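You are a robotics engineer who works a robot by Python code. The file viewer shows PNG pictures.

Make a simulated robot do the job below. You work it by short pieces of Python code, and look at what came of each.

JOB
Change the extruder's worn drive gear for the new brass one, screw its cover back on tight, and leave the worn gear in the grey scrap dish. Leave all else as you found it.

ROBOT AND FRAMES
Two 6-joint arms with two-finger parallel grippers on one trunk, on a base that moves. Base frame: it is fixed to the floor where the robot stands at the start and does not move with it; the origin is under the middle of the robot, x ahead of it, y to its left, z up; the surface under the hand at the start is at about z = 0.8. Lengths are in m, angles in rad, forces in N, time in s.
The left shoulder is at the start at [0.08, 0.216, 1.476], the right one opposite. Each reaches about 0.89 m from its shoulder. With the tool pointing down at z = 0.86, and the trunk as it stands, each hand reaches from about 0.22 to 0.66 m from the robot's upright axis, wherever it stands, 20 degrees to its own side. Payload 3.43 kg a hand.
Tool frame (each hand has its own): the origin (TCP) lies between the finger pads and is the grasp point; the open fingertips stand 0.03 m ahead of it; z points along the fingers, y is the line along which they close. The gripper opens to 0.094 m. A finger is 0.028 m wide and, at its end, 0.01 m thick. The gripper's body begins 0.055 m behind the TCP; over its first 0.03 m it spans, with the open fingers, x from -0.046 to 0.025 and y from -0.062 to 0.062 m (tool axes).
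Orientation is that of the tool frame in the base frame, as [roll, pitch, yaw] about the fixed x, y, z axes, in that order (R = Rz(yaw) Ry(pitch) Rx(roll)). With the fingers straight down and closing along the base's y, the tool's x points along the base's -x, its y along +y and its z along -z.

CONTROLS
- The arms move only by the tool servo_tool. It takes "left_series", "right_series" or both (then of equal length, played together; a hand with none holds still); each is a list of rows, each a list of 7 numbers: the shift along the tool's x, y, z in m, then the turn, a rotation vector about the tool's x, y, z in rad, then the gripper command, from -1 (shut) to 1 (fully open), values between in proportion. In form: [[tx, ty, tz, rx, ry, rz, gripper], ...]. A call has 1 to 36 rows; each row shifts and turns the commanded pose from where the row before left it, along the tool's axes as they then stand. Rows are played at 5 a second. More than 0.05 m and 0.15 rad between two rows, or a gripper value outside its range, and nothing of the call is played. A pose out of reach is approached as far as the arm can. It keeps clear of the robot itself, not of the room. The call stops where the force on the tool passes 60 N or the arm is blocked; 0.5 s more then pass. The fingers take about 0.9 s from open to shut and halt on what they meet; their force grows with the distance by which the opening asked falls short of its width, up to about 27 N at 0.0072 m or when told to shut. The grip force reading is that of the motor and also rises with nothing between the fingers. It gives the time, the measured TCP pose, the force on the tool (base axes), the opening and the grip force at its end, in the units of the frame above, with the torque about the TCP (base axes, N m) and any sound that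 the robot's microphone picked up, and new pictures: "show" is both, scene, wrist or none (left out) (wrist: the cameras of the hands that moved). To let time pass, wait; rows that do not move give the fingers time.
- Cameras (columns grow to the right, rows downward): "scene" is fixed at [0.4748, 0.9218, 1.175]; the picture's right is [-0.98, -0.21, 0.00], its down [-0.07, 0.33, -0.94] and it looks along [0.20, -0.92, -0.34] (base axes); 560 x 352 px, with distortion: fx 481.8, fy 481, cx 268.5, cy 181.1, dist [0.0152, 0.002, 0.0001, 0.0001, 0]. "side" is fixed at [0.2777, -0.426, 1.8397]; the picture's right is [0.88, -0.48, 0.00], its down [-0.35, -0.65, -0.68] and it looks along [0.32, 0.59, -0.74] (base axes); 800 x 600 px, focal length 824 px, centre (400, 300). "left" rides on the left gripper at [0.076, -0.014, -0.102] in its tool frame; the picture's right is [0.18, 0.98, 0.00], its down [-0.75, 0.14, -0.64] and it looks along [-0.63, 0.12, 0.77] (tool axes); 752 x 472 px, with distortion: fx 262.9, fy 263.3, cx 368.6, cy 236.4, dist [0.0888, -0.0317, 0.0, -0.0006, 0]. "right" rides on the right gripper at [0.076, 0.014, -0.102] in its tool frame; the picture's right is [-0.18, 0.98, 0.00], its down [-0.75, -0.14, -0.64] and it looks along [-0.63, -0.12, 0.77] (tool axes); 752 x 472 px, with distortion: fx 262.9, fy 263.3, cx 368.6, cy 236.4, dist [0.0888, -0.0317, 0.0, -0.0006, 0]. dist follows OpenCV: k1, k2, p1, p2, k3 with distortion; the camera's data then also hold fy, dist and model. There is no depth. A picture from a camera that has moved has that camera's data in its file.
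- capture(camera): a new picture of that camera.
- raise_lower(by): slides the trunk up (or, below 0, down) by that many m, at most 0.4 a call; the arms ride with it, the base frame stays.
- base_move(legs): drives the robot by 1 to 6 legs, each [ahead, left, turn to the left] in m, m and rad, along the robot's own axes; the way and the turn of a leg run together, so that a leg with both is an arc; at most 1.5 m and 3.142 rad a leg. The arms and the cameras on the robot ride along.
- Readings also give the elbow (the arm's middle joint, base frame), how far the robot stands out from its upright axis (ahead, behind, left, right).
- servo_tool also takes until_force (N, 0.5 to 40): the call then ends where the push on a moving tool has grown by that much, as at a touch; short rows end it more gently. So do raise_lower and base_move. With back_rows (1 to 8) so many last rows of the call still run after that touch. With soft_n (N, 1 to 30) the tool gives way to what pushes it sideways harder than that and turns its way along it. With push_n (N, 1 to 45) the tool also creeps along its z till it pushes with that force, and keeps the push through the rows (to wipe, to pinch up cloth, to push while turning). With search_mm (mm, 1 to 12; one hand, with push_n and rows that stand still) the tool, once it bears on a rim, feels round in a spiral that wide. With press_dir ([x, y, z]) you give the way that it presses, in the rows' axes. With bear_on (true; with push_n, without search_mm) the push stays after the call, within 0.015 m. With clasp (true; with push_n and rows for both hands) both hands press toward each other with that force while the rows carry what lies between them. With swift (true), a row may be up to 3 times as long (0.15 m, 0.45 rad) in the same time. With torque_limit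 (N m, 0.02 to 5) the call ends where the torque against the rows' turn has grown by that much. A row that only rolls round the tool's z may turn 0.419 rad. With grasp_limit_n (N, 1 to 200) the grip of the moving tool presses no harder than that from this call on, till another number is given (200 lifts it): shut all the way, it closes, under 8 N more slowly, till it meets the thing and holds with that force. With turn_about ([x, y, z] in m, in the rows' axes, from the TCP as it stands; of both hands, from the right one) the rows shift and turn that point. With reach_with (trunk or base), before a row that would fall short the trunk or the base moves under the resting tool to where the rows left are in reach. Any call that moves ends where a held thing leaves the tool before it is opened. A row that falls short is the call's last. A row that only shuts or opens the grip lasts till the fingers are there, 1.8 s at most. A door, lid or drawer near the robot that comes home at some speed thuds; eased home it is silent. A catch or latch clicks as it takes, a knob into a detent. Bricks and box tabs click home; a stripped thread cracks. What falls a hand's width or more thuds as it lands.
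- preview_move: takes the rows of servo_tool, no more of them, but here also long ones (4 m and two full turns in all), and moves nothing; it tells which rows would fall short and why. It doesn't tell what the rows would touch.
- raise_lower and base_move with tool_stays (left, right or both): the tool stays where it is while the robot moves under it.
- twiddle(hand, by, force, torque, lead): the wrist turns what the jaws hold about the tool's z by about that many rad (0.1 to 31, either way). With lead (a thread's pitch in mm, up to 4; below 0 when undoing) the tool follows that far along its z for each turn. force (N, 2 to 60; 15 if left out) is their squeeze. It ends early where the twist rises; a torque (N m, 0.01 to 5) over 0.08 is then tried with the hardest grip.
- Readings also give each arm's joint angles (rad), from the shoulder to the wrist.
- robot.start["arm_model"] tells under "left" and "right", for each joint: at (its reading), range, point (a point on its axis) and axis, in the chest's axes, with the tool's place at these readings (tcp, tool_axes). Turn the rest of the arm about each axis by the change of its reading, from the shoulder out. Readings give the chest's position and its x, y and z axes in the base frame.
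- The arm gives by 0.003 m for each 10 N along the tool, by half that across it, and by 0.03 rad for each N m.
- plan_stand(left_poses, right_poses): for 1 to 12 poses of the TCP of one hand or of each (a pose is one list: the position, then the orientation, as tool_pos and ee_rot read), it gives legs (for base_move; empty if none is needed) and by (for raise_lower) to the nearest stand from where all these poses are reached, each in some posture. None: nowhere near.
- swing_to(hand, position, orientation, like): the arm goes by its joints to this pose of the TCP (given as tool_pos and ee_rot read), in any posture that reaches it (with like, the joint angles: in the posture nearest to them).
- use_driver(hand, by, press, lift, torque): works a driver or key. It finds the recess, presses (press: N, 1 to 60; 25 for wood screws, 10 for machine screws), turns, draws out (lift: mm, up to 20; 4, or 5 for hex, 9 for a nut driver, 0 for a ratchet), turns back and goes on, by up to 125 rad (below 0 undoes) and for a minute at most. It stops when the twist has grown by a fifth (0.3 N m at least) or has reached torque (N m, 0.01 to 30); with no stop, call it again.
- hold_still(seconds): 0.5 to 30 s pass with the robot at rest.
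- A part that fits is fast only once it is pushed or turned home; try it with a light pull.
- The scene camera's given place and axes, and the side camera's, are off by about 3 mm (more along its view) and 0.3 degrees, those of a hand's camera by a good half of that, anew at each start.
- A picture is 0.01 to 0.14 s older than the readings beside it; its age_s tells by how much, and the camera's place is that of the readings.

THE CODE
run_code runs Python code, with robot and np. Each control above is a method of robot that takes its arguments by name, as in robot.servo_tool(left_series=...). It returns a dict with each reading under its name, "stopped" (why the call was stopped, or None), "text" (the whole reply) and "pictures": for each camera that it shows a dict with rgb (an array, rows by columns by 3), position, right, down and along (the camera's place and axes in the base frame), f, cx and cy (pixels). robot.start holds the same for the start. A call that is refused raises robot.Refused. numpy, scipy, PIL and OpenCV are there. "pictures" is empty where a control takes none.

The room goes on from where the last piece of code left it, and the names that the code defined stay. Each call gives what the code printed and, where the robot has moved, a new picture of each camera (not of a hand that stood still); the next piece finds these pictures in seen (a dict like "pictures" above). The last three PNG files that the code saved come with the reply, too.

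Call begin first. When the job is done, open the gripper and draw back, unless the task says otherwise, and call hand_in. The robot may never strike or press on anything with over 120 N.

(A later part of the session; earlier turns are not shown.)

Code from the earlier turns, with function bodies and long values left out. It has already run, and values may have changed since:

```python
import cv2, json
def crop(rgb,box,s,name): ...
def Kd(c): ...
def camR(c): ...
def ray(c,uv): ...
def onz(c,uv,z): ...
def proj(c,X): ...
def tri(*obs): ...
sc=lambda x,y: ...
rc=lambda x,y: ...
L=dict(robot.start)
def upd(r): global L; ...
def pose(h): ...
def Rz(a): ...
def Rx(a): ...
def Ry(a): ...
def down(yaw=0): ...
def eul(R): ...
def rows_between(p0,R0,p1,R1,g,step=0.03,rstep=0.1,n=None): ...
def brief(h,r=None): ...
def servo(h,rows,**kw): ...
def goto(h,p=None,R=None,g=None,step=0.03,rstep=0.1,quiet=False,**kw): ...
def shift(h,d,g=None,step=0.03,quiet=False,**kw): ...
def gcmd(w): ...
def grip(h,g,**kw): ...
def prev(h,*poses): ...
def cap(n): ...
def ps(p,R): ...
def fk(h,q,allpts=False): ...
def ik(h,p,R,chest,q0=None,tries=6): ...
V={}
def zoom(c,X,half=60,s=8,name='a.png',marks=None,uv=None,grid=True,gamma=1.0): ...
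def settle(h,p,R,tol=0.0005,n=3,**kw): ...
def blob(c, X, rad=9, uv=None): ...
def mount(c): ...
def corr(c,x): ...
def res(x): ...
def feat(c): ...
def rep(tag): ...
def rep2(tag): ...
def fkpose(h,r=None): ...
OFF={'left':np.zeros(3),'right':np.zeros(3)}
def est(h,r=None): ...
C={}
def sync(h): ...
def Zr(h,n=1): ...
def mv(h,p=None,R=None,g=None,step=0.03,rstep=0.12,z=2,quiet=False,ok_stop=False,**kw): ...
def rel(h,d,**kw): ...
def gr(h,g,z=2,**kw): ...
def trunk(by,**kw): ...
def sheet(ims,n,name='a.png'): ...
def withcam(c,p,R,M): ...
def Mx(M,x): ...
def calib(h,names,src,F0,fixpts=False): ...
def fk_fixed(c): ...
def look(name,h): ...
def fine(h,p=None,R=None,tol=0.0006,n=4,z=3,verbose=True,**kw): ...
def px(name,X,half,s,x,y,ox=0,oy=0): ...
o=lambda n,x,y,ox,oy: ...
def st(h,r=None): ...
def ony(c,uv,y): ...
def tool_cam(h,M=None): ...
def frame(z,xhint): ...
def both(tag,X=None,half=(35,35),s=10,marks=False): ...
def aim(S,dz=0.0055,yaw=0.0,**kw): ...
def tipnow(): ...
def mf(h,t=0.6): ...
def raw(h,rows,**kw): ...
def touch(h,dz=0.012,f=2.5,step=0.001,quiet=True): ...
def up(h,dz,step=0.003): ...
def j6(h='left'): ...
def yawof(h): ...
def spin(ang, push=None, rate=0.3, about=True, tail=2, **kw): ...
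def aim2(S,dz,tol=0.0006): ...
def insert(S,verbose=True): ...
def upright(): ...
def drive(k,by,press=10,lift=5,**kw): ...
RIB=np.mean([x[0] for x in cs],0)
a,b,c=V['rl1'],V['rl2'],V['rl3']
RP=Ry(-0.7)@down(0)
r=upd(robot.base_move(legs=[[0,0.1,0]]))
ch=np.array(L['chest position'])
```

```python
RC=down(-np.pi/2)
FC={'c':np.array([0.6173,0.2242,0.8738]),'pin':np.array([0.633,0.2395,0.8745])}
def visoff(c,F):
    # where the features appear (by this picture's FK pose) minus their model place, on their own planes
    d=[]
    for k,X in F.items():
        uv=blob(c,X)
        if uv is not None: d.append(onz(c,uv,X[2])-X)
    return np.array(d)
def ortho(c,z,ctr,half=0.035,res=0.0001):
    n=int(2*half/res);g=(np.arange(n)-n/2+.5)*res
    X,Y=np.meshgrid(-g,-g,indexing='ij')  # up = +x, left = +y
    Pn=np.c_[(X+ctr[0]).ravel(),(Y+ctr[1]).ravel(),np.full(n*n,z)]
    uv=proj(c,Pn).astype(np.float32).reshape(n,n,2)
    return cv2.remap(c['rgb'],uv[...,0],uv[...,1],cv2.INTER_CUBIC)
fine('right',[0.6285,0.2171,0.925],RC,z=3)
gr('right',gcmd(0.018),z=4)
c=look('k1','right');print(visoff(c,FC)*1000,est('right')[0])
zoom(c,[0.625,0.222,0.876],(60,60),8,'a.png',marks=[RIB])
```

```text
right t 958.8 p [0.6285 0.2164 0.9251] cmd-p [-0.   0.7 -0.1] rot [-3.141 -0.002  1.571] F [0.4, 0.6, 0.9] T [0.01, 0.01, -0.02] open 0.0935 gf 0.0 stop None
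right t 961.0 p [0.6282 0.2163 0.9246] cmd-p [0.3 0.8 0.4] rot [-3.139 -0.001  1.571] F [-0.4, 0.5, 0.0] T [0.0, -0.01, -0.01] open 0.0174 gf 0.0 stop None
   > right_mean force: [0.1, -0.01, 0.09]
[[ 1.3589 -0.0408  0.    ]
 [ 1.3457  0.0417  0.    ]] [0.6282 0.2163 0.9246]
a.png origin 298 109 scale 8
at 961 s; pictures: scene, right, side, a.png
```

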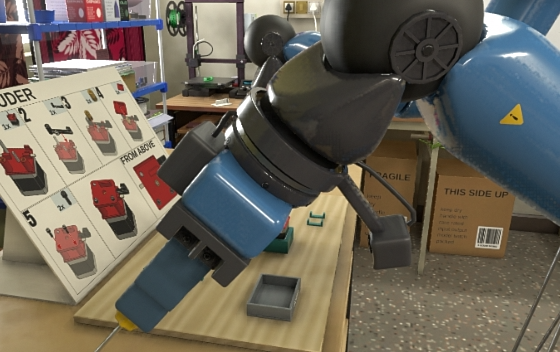

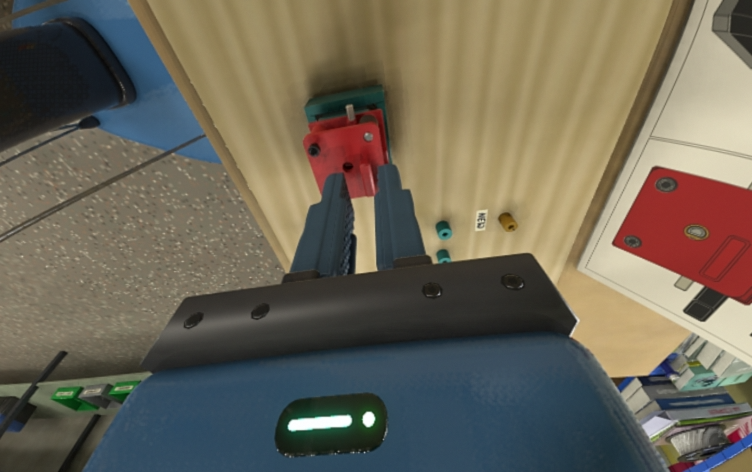

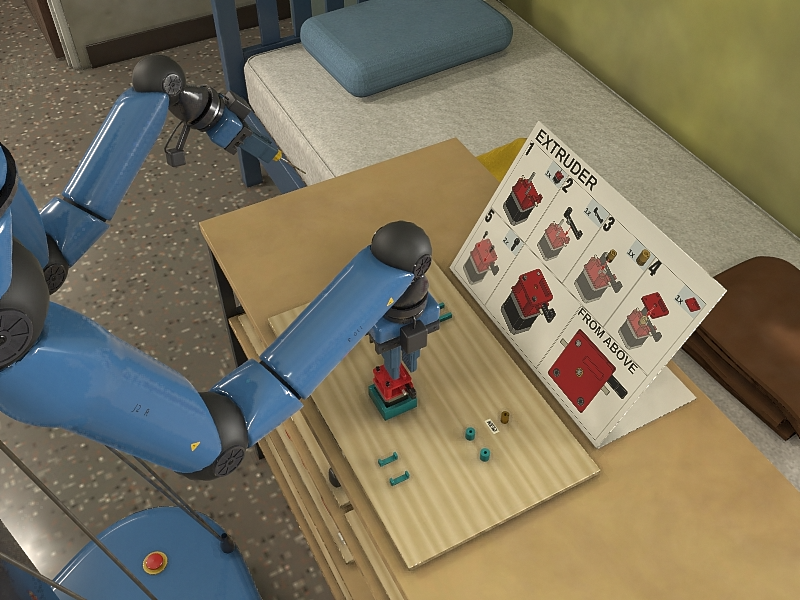

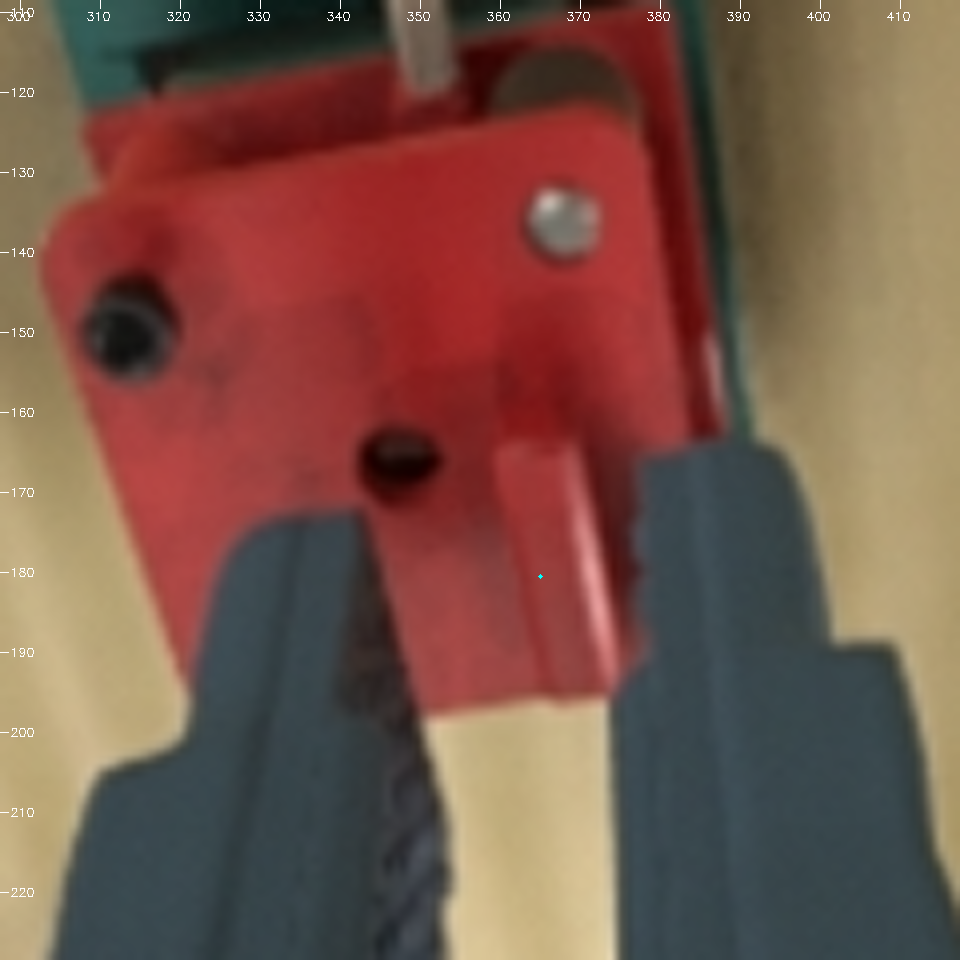

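```python
def reloc(h,d):
    d=np.array(d,float);OFF[h]=OFF[h]-d;C[h]=(C[h][0]-d,C[h][1])
reloc('right',visoff(V['k1'],FC).mean(0))
fine('right',[0.6285,0.2171,0.915],RC)
r=touch('right',0.016,f=3);st('right');ZT=est('right')[0][2]
fine('right',[0.6285,0.2171,ZT+0.0015],RC,tol=0.0005)
c=look('k2','right');print(visoff(c,FC)*1000,est('right')[0])
zoom(c,[0.625,0.222,0.876],(60,60),8,'a.png',marks=[RIB])
```

```text
right t 962.8 p [0.6288 0.2169 0.9149] cmd-p [-0.3  0.2  0.1] rot [-3.139 -0.001  1.573] F [-0.2, -0.1, 0.1] T [0.02, -0.01, 0.01] open 0.0174 gf 0.0 stop None
right t 965.5 p [0.6281 0.2177 0.9081] cmd-p [0. 0. 0.] rot [-3.138 -0.001  1.573] F [1.0, -0.5, 1.3] T [0.01, 0.0, 0.04] open 0.0174 gf 0.2 stop stopped in row 11 (right hand): the force on the tool changed by as much as was asked; the commanded pose now lies on the row's line, as far along as the tool got
right t 968.1 p [0.6283 0.2168 0.9099] cmd-p [ 0.2  0.3 -0.3] rot [-3.139 -0.001  1.571] F [-0.4, -0.9, 0.2] T [0.01, 0.0, 0.0] open 0.0174 gf 0.2 stop None
[[0.5688 0.0314 0.    ]] [0.6283 0.2168 0.9099]
a.png origin 297 122 scale 8
at 968 s; pictures: scene, right, side, a.png
```

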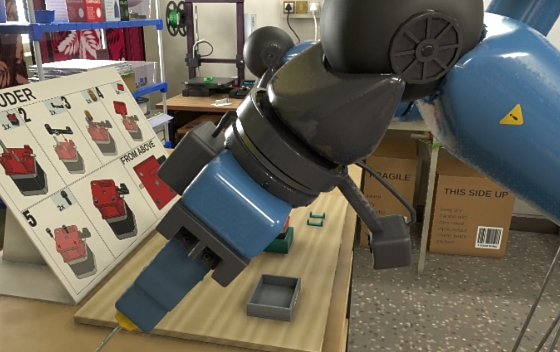

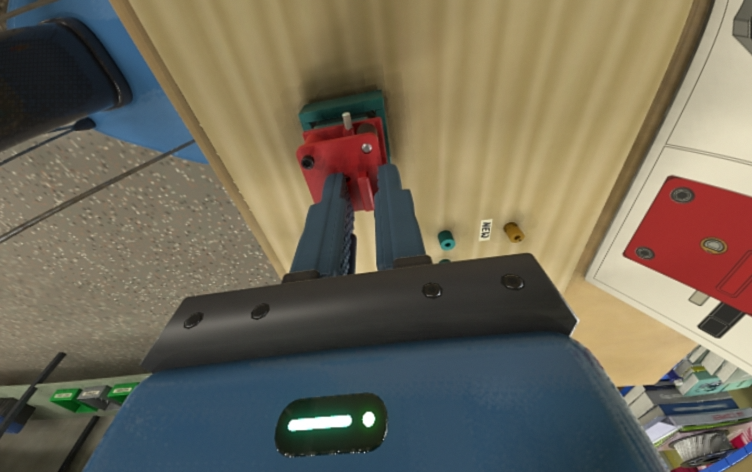

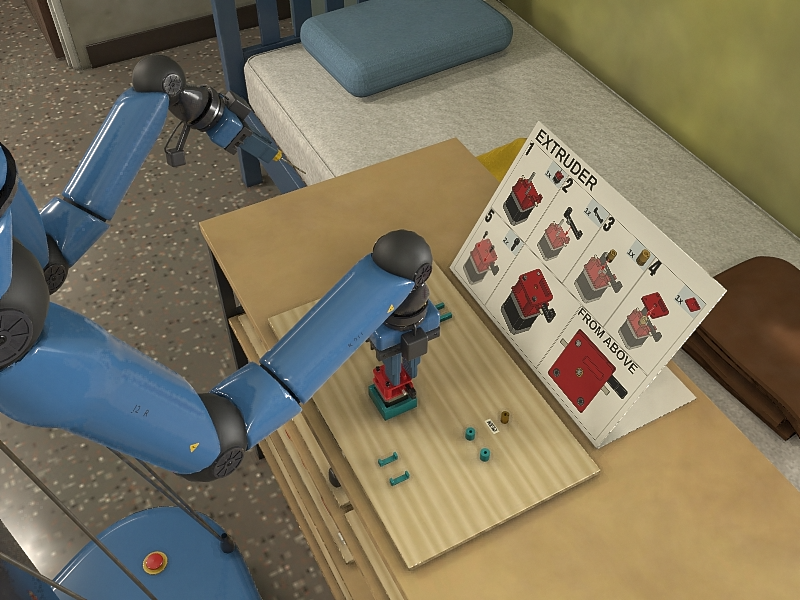

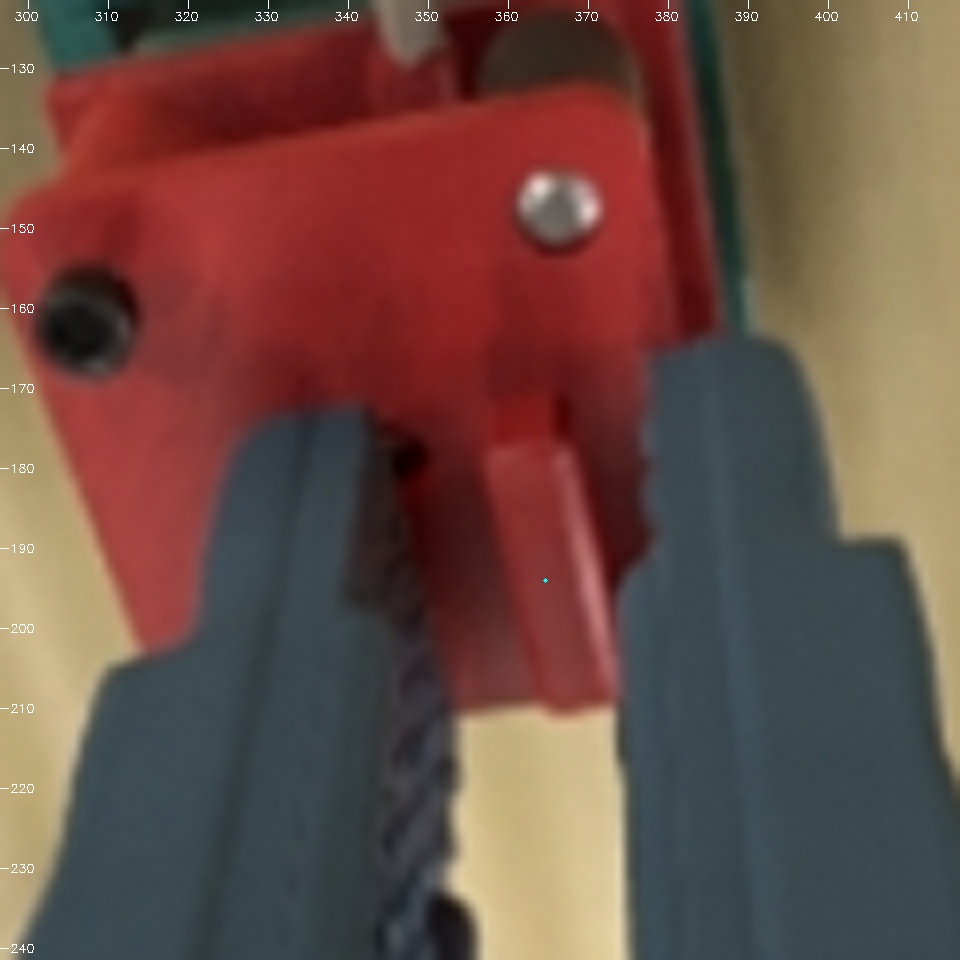

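```python
rel('right',[0.0003,0,-0.0004],quiet=True)
gr('right',-1,grasp_limit_n=15,z=5)
c=look('kref','right');print(visoff(c,FC)*1000,est('right'))
a=zoom(c,[0.62,0.225,0.876],(55,60),6,None)
r=rel('right',[0,0,0.003],step=0.0005,until_force=5)
c=look('k3','right');b=zoom(c,None,(55,60),6,None,uv=proj(V['kref'],[0.62,0.225,0.876]))
sheet([a,b],2)
```

```text
right t 971.0 p [0.6281 0.2169 0.9095] cmd-p [ 0.7  0.2 -0.3] rot [ 3.141 -0.002  1.571] F [1.9, 1.0, 0.5] T [-0.01, -0.07, -0.06] open 0.0052 gf 16.1 stop None
   > right_mean force: [0.73, 0.08, 0.22]
[[-0.3906 -0.189   0.    ]] (array([0.6281, 0.2169, 0.9095]), array([[ 0.0001,  1.    ,  0.0002],
       [ 1.    , -0.0001,  0.0022],
       [ 0.0022,  0.0002, -1.    ]]))
right t 973.0 p [0.6277 0.216  0.9111] cmd-p [1.1 1.1 1.1] rot [-3.14  -0.001  1.571] F [2.3, 1.5, 0.2] T [0.03, 0.01, -0.02] open 0.0052 gf 16.1 stop None
   > right_mean force: [1.59, 1.2, -0.17]
at 973 s; pictures: scene, right, side, a.png
```

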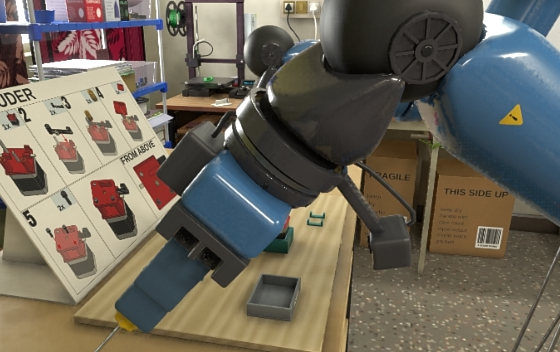

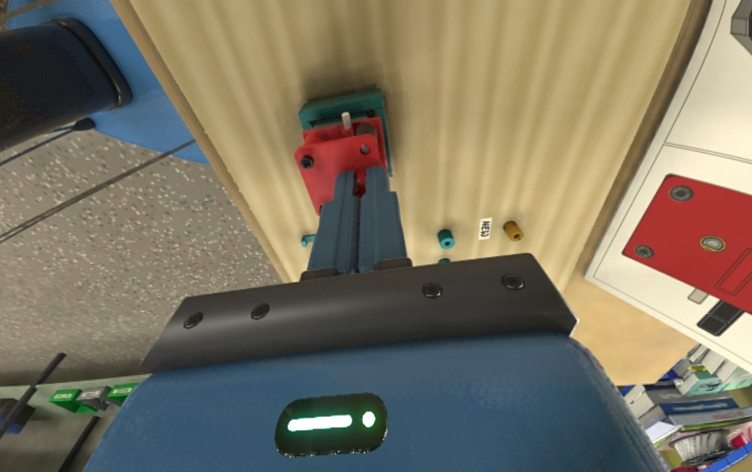

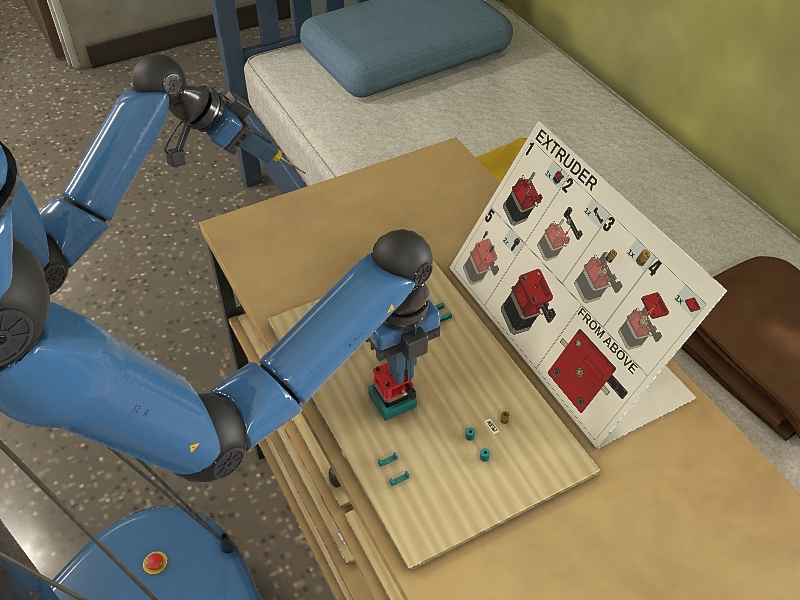

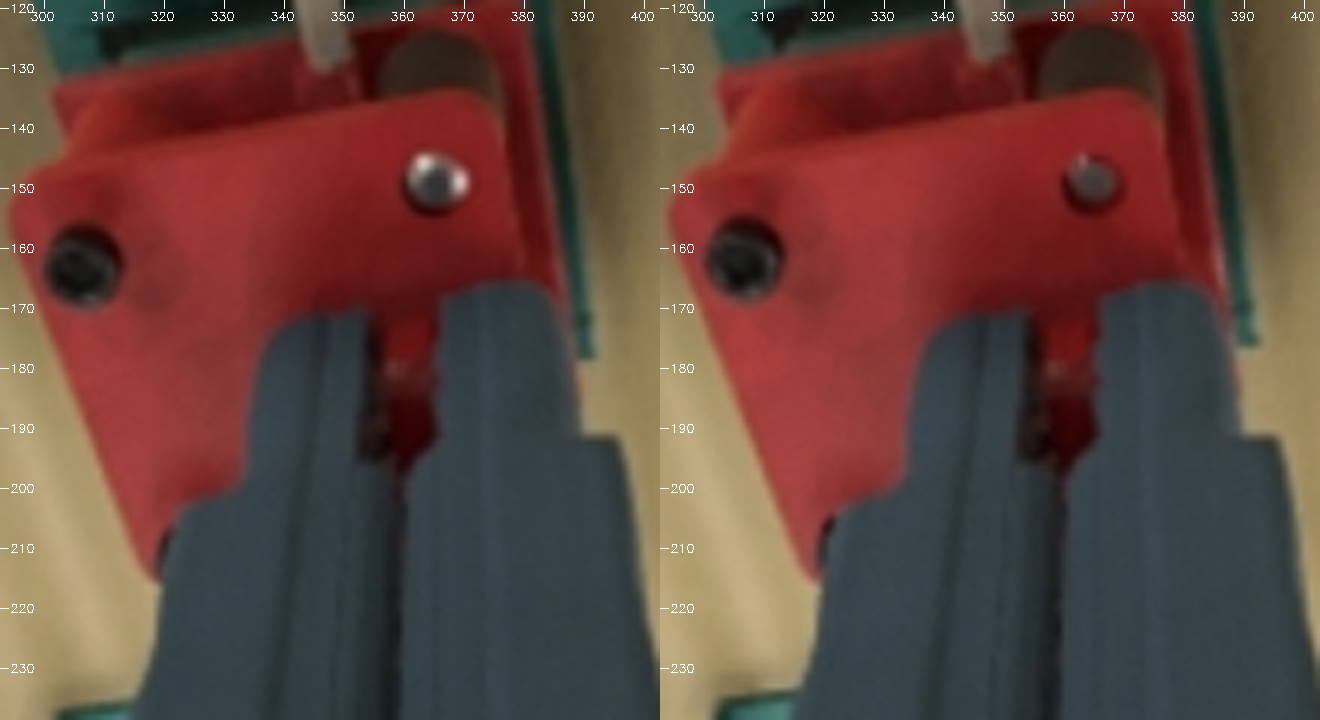

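```python
rel('right',[0.0004,0.0003,0],quiet=True)
ims=[]
for i,dz in enumerate((0.003,0.003,0.004,0.012)):
    r=rel('right',[0,0,dz],step=0.0007 if dz<0.01 else 0.002,until_force=4)
    c=look('kl%d'%i,'right');ims.append(zoom(c,None,(55,60),5,None,uv=proj(V['kref'],[0.62,0.225,0.876])-[0,15]))
    if r['stopped']: break
sheet(ims,2)
```

```text
right t 975.9 p [0.6275 0.2162 0.9124] cmd-p [1.7 1.2 2.8] rot [-3.139  0.     1.572] F [0.4, 0.1, -3.7] T [-0.01, -0.13, 0.01] open 0.005 gf 16.0 stop None
   > right_mean force: [0.12, 0.36, -3.74]
right t 977.5 p [0.628  0.2169 0.9152] cmd-p [1.2 0.5 3. ] rot [3.141 0.002 1.572] F [0.5, 0.8, -3.7] T [0.05, -0.05, -0.02] open 0.005 gf 16.0 stop None
   > right_mean force: [0.66, -0.13, -3.2]
right t 979.3 p [0.6266 0.2165 0.9226] cmd-p [ 2.6  0.9 -0.4] rot [-3.136 -0.     1.573] F [-0.3, 0.8, -0.8] T [-0.03, 0.01, 0.0] open 0.005 gf 16.3 stop None
   > right_mean force: [-0.01, -0.32, -0.2]
right t 981.3 p [0.627  0.2166 0.9343] cmd-p [ 2.2  0.8 -0.1] rot [-3.137 -0.001  1.573] F [0.1, 0.0, 0.9] T [0.03, 0.01, -0.02] open 0.005 gf 16.7 stop None
   > right_mean force: [0.08, 0.41, -0.4]
at 981 s; pictures: scene, right, side, a.png
```

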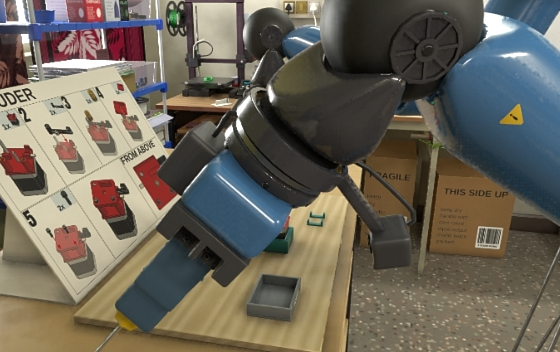

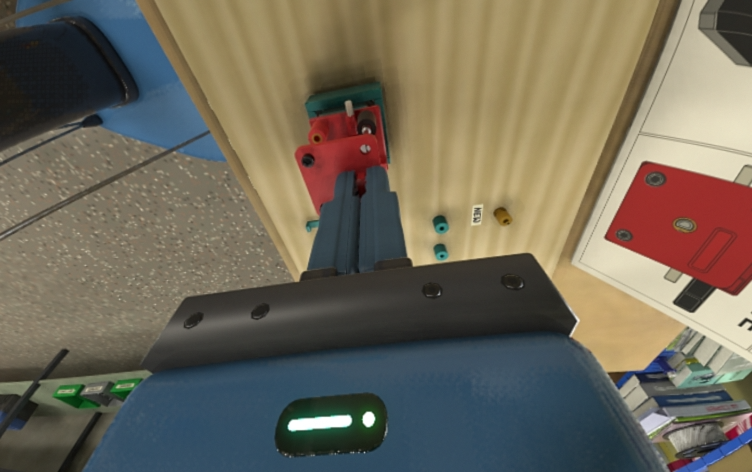

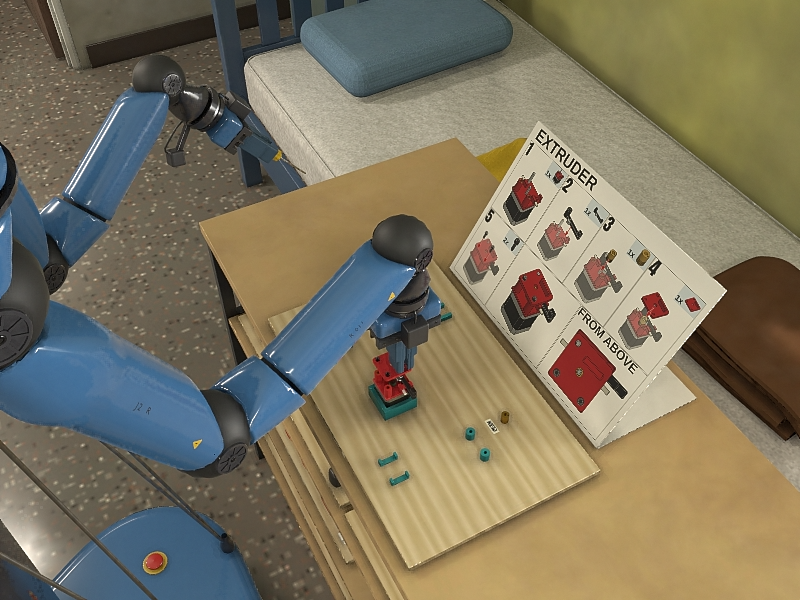

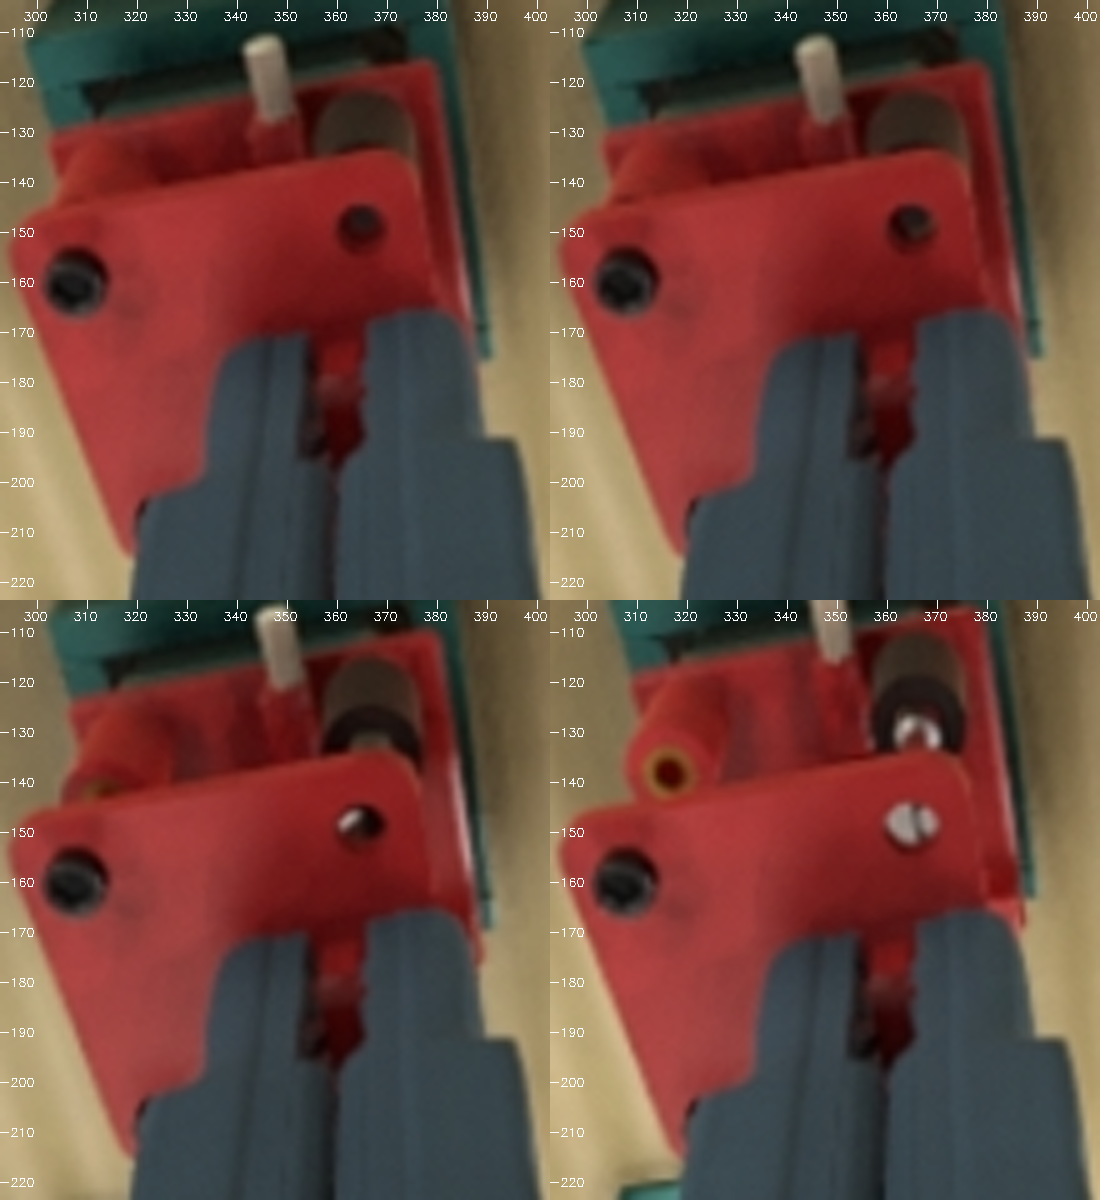

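```python
RP=Ry(-1.45)@down(0)
print(prev('left',([0.66,0.64,1.22],RP)))
mv('left',[0.66,0.64,1.22],RP,quiet=True)
mv('right',[0.69,0.30,0.925],RC,step=0.012,quiet=True)
fine('right',[0.7157,0.332,0.885],RC,step=0.012)
c=look('kr1','right');a=zoom(c,[0.71,0.345,0.82],(70,70),5,None,marks=[[0.695,0.3258,0.818],[0.695,0.3516,0.818]])
s_=cap('scene');b=zoom(s_,[0.71,0.34,0.84],(35,35),10,None)
sheet([a,b],2)
```

```text
every row is in reach
right t 989.3 p [0.7159 0.3326 0.8854] cmd-p [-0.2 -0.6 -0.4] rot [-3.14  -0.002  1.572] F [-0.8, -0.1, 1.0] T [0.02, 0.03, 0.0] open 0.0051 gf 16.1 stop None
at 989 s; pictures: scene, right, left, side, a.png
```

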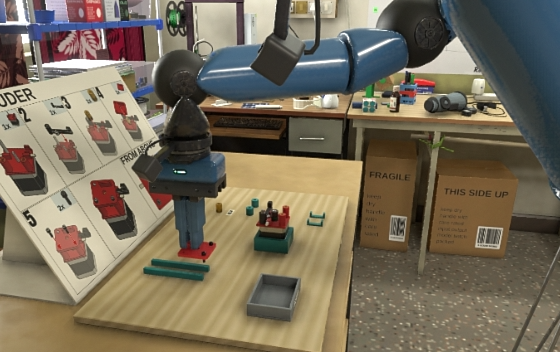

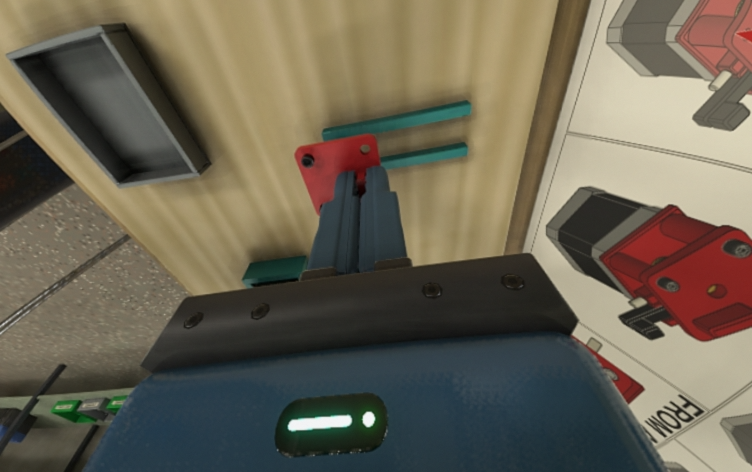

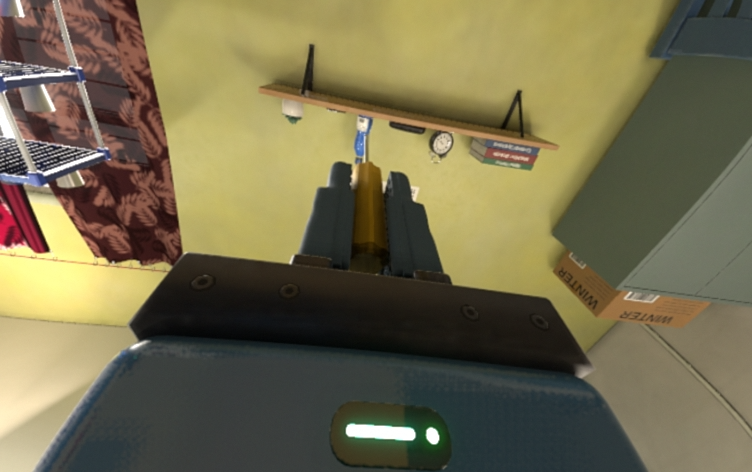

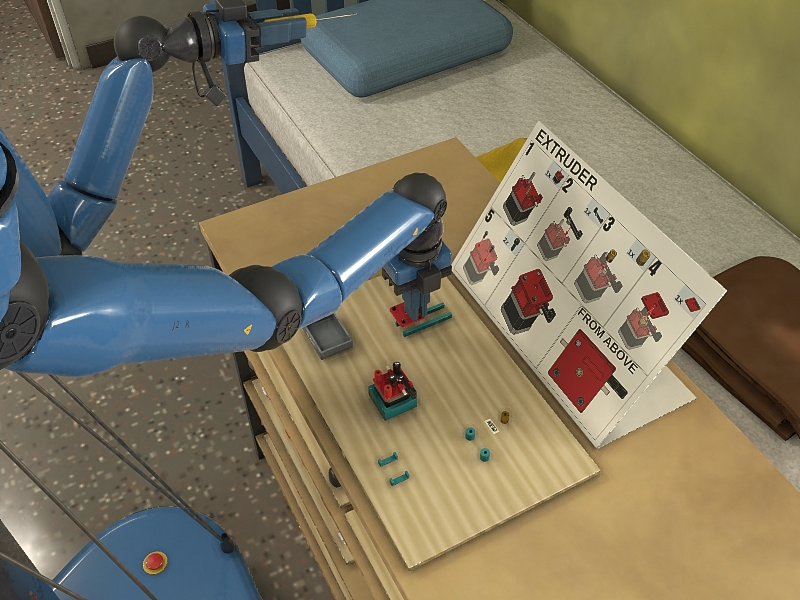

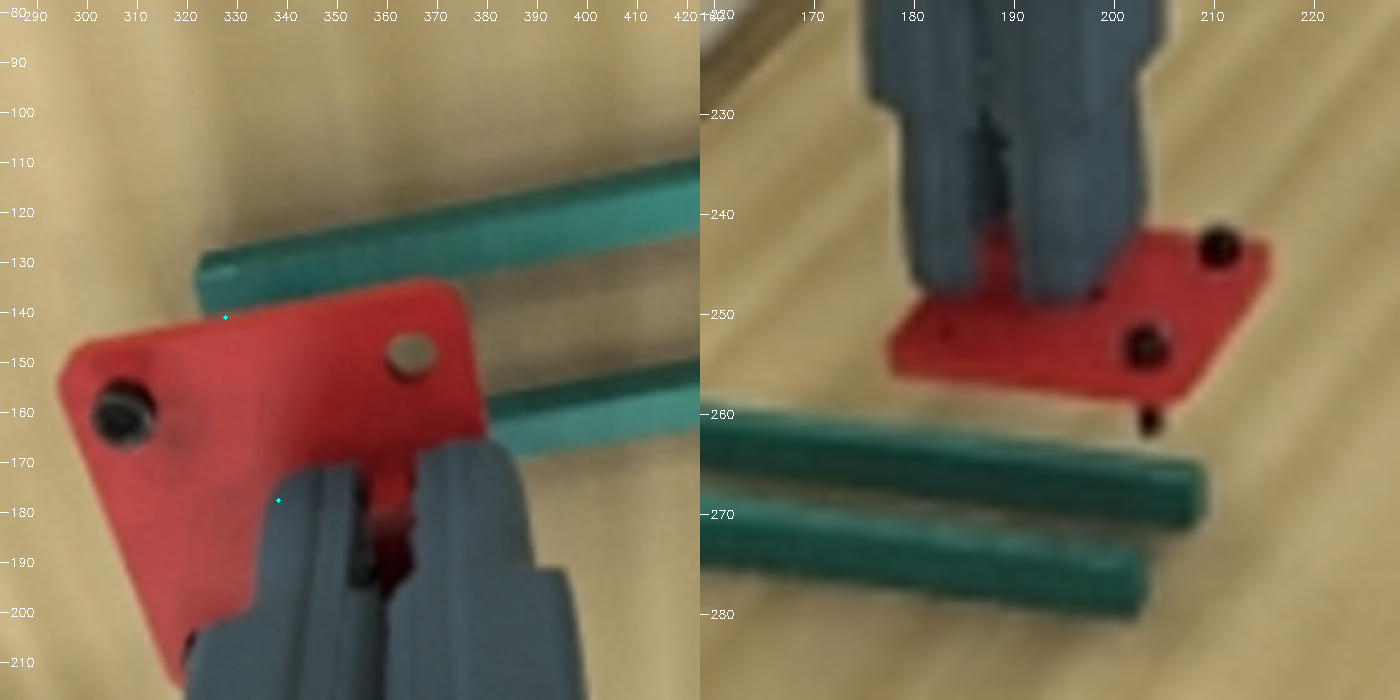

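```python
c=V['kr1']
for z in (0.814,0.818): print(z,onz(c,(321.5,131.5),z),onz(c,(420,116),z),onz(c,(420,125),z),onz(c,(420,155),z),onz(c,(420,163.7),z))
fine('right',[0.712,0.320,0.87],RC,step=0.008)
c=look('kr2','right');zoom(c,[0.72,0.35,0.82],(90,60),7,'a.png',marks=[[0.695,0.3258,0.818],[0.695,0.3516,0.818]])
```

```text
0.814 [0.6921 0.3567 0.814 ] [0.7543 0.3544 0.814 ] [0.7541 0.3491 0.814 ] [0.7531 0.3298 0.814 ] [0.7527 0.3236 0.814 ]
0.818 [0.693  0.3579 0.818 ] [0.7538 0.3556 0.818 ] [0.7536 0.3505 0.818 ] [0.7526 0.3316 0.818 ] [0.7523 0.3255 0.818 ]
right t 990.6 p [0.7124 0.3196 0.8698] cmd-p [-0.4  0.4  0.2] rot [-3.138 -0.001  1.572] F [0.5, 0.5, -0.3] T [-0.03, 0.03, 0.01] open 0.0051 gf 16.4 stop None
a.png origin 278 63 scale 7
at 991 s; pictures: scene, right, side, a.png
```

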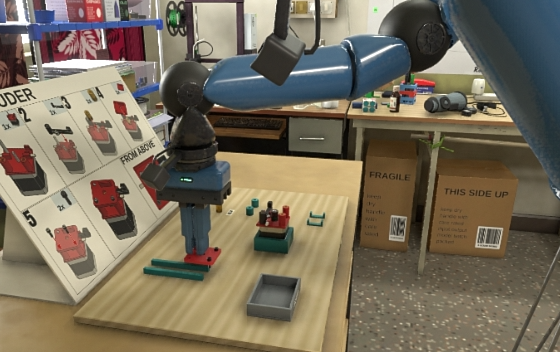

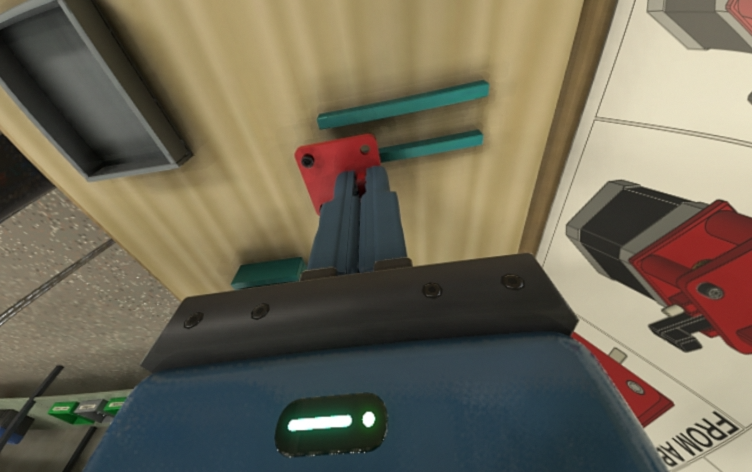

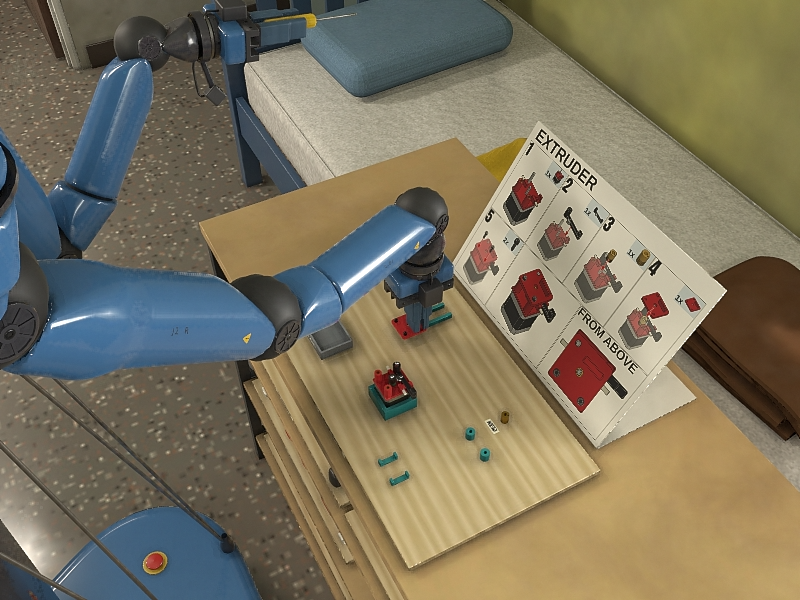

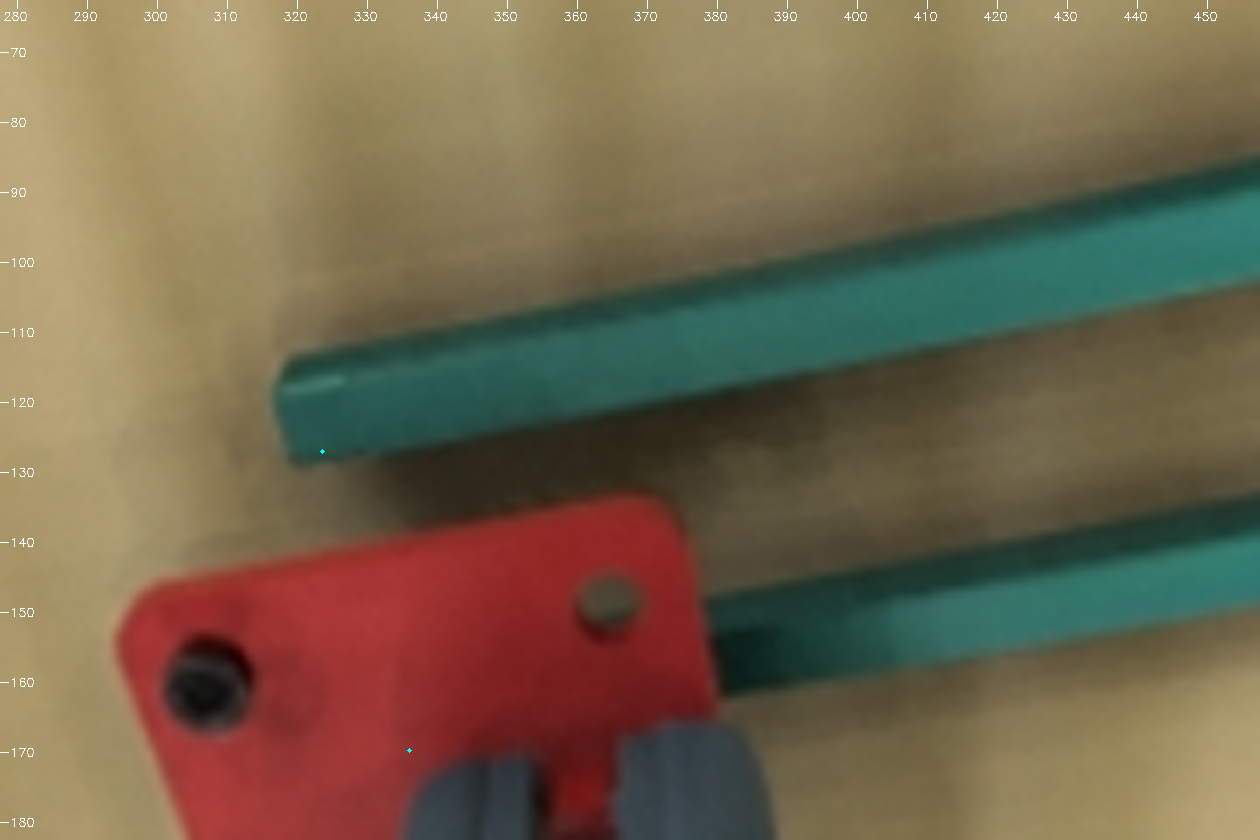

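```python
print(onz(V['kr2'],(318,123.5),0.818))
fine('right',[0.7135,0.334,0.866],RC,step=0.008)
r=touch('right',0.02,f=2.5);st('right')
c=look('kr3','right');a=zoom(c,[0.71,0.345,0.82],(70,70),5,None)
s_=cap('scene');b=zoom(s_,[0.71,0.34,0.83],(35,35),10,None)
sheet([a,b],2)
```

```text
[0.6925 0.3539 0.818 ]
right t 995.5 p [0.7133 0.3321 0.8645] cmd-p [0.2 1.9 1.5] rot [-3.137 -0.     1.572] F [-0.1, -0.3, 0.5] T [0.0, -0.01, -0.01] open 0.0051 gf 16.5 stop None
right t 998.5 p [0.713  0.3332 0.8567] cmd-p [0. 0. 0.] rot [-3.137 -0.     1.572] F [-0.2, 0.3, 1.1] T [0.01, -0.01, -0.03] open 0.0051 gf 16.4 stop stopped in row 12 (right hand): the force on the tool changed by as much as was asked; the commanded pose now lies on the row's line, as far along as the tool got
at 998 s; pictures: scene, right, side, a.png
```

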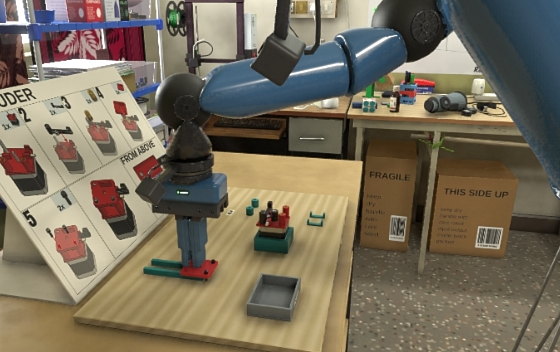

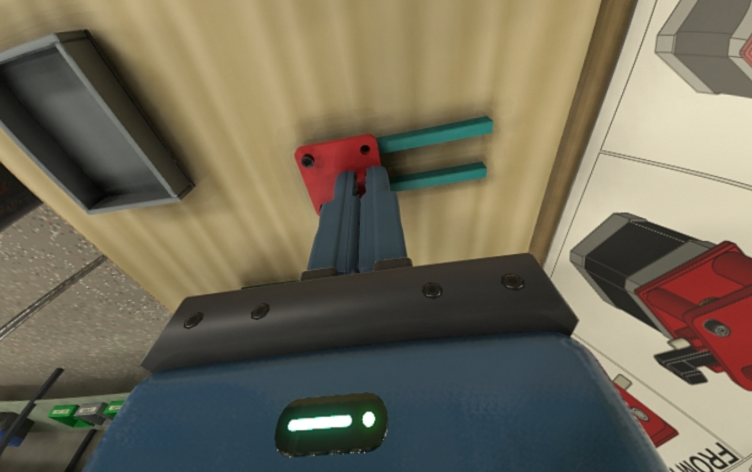

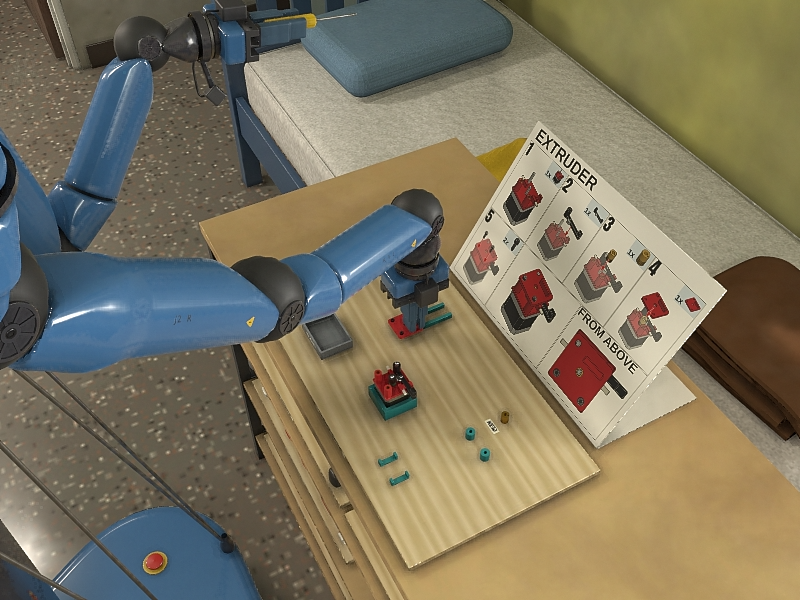

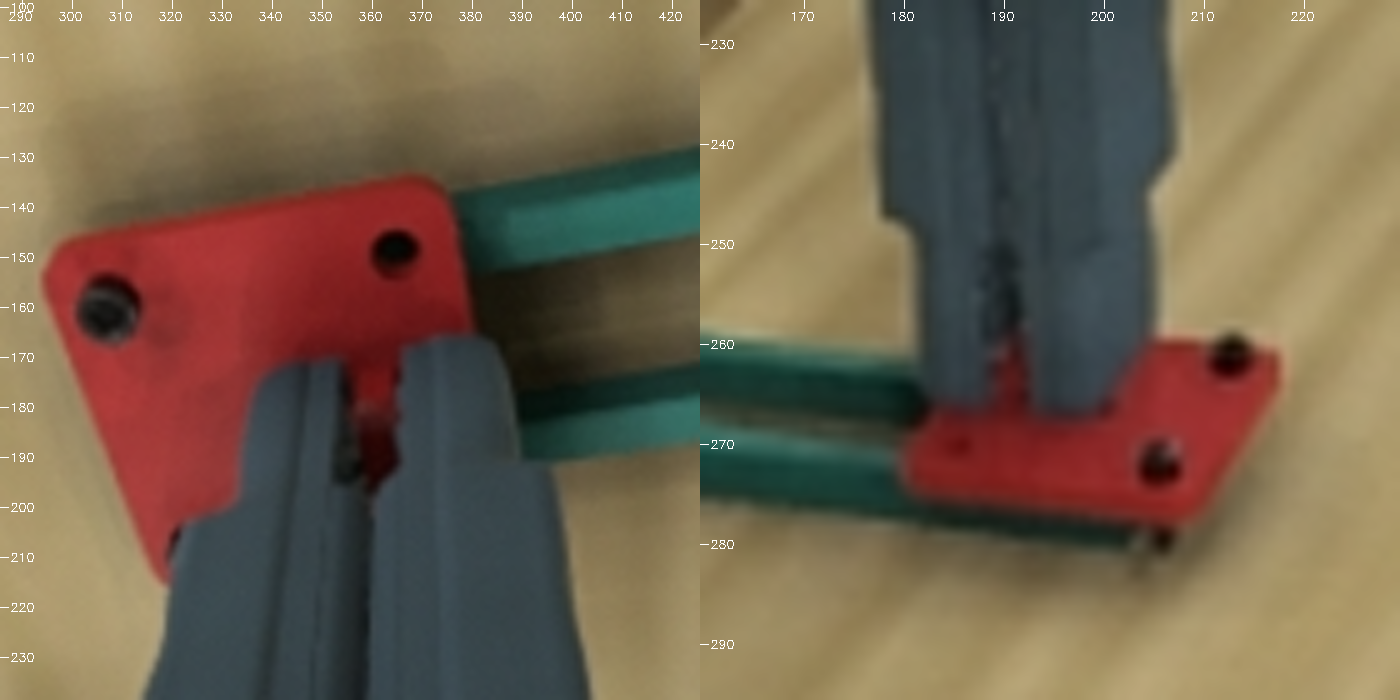

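```python
COVER_PUT=est('right')
gr('right',gcmd(0.018),z=4)
look('kr4','right')
up('right',0.025,step=0.005)
look('kr5','right')
mv('right',[0.68,0.29,0.93],RC,g=gcmd(0.05),quiet=True)
EC=np.array([0.6173,0.2242,0.868]);ims=[]
for i,(yw,off) in enumerate([(-np.pi/2,0.055),(-np.pi/2,0.01),(0,0.055),(0,0.01),(np.pi/2,0.055),(np.pi/2,0.01)]):
    p=EC+Rz(yw)@np.array([off,0,0]);p[2]=0.92
    mv('right',p,down(yw),quiet=True,z=4)
    c=look('o%d'%i,'right');ims.append(zoom(c,EC,(50,55),5,None,gamma=0.75))
sheet(ims[0::2]+ims[1::2],3)
```

```text
right t 999.8 p [0.7125 0.333  0.8565] cmd-p [0.5 0.2 0.2] rot [-3.138 -0.001  1.572] F [0.4, -0.4, 0.9] T [0.01, -0.01, -0.02] open 0.0183 gf 0.1 stop None
   > right_mean force: [-0.13, 0.01, 0.69]
at 1016 s; pictures: scene, right, side, a.png
```

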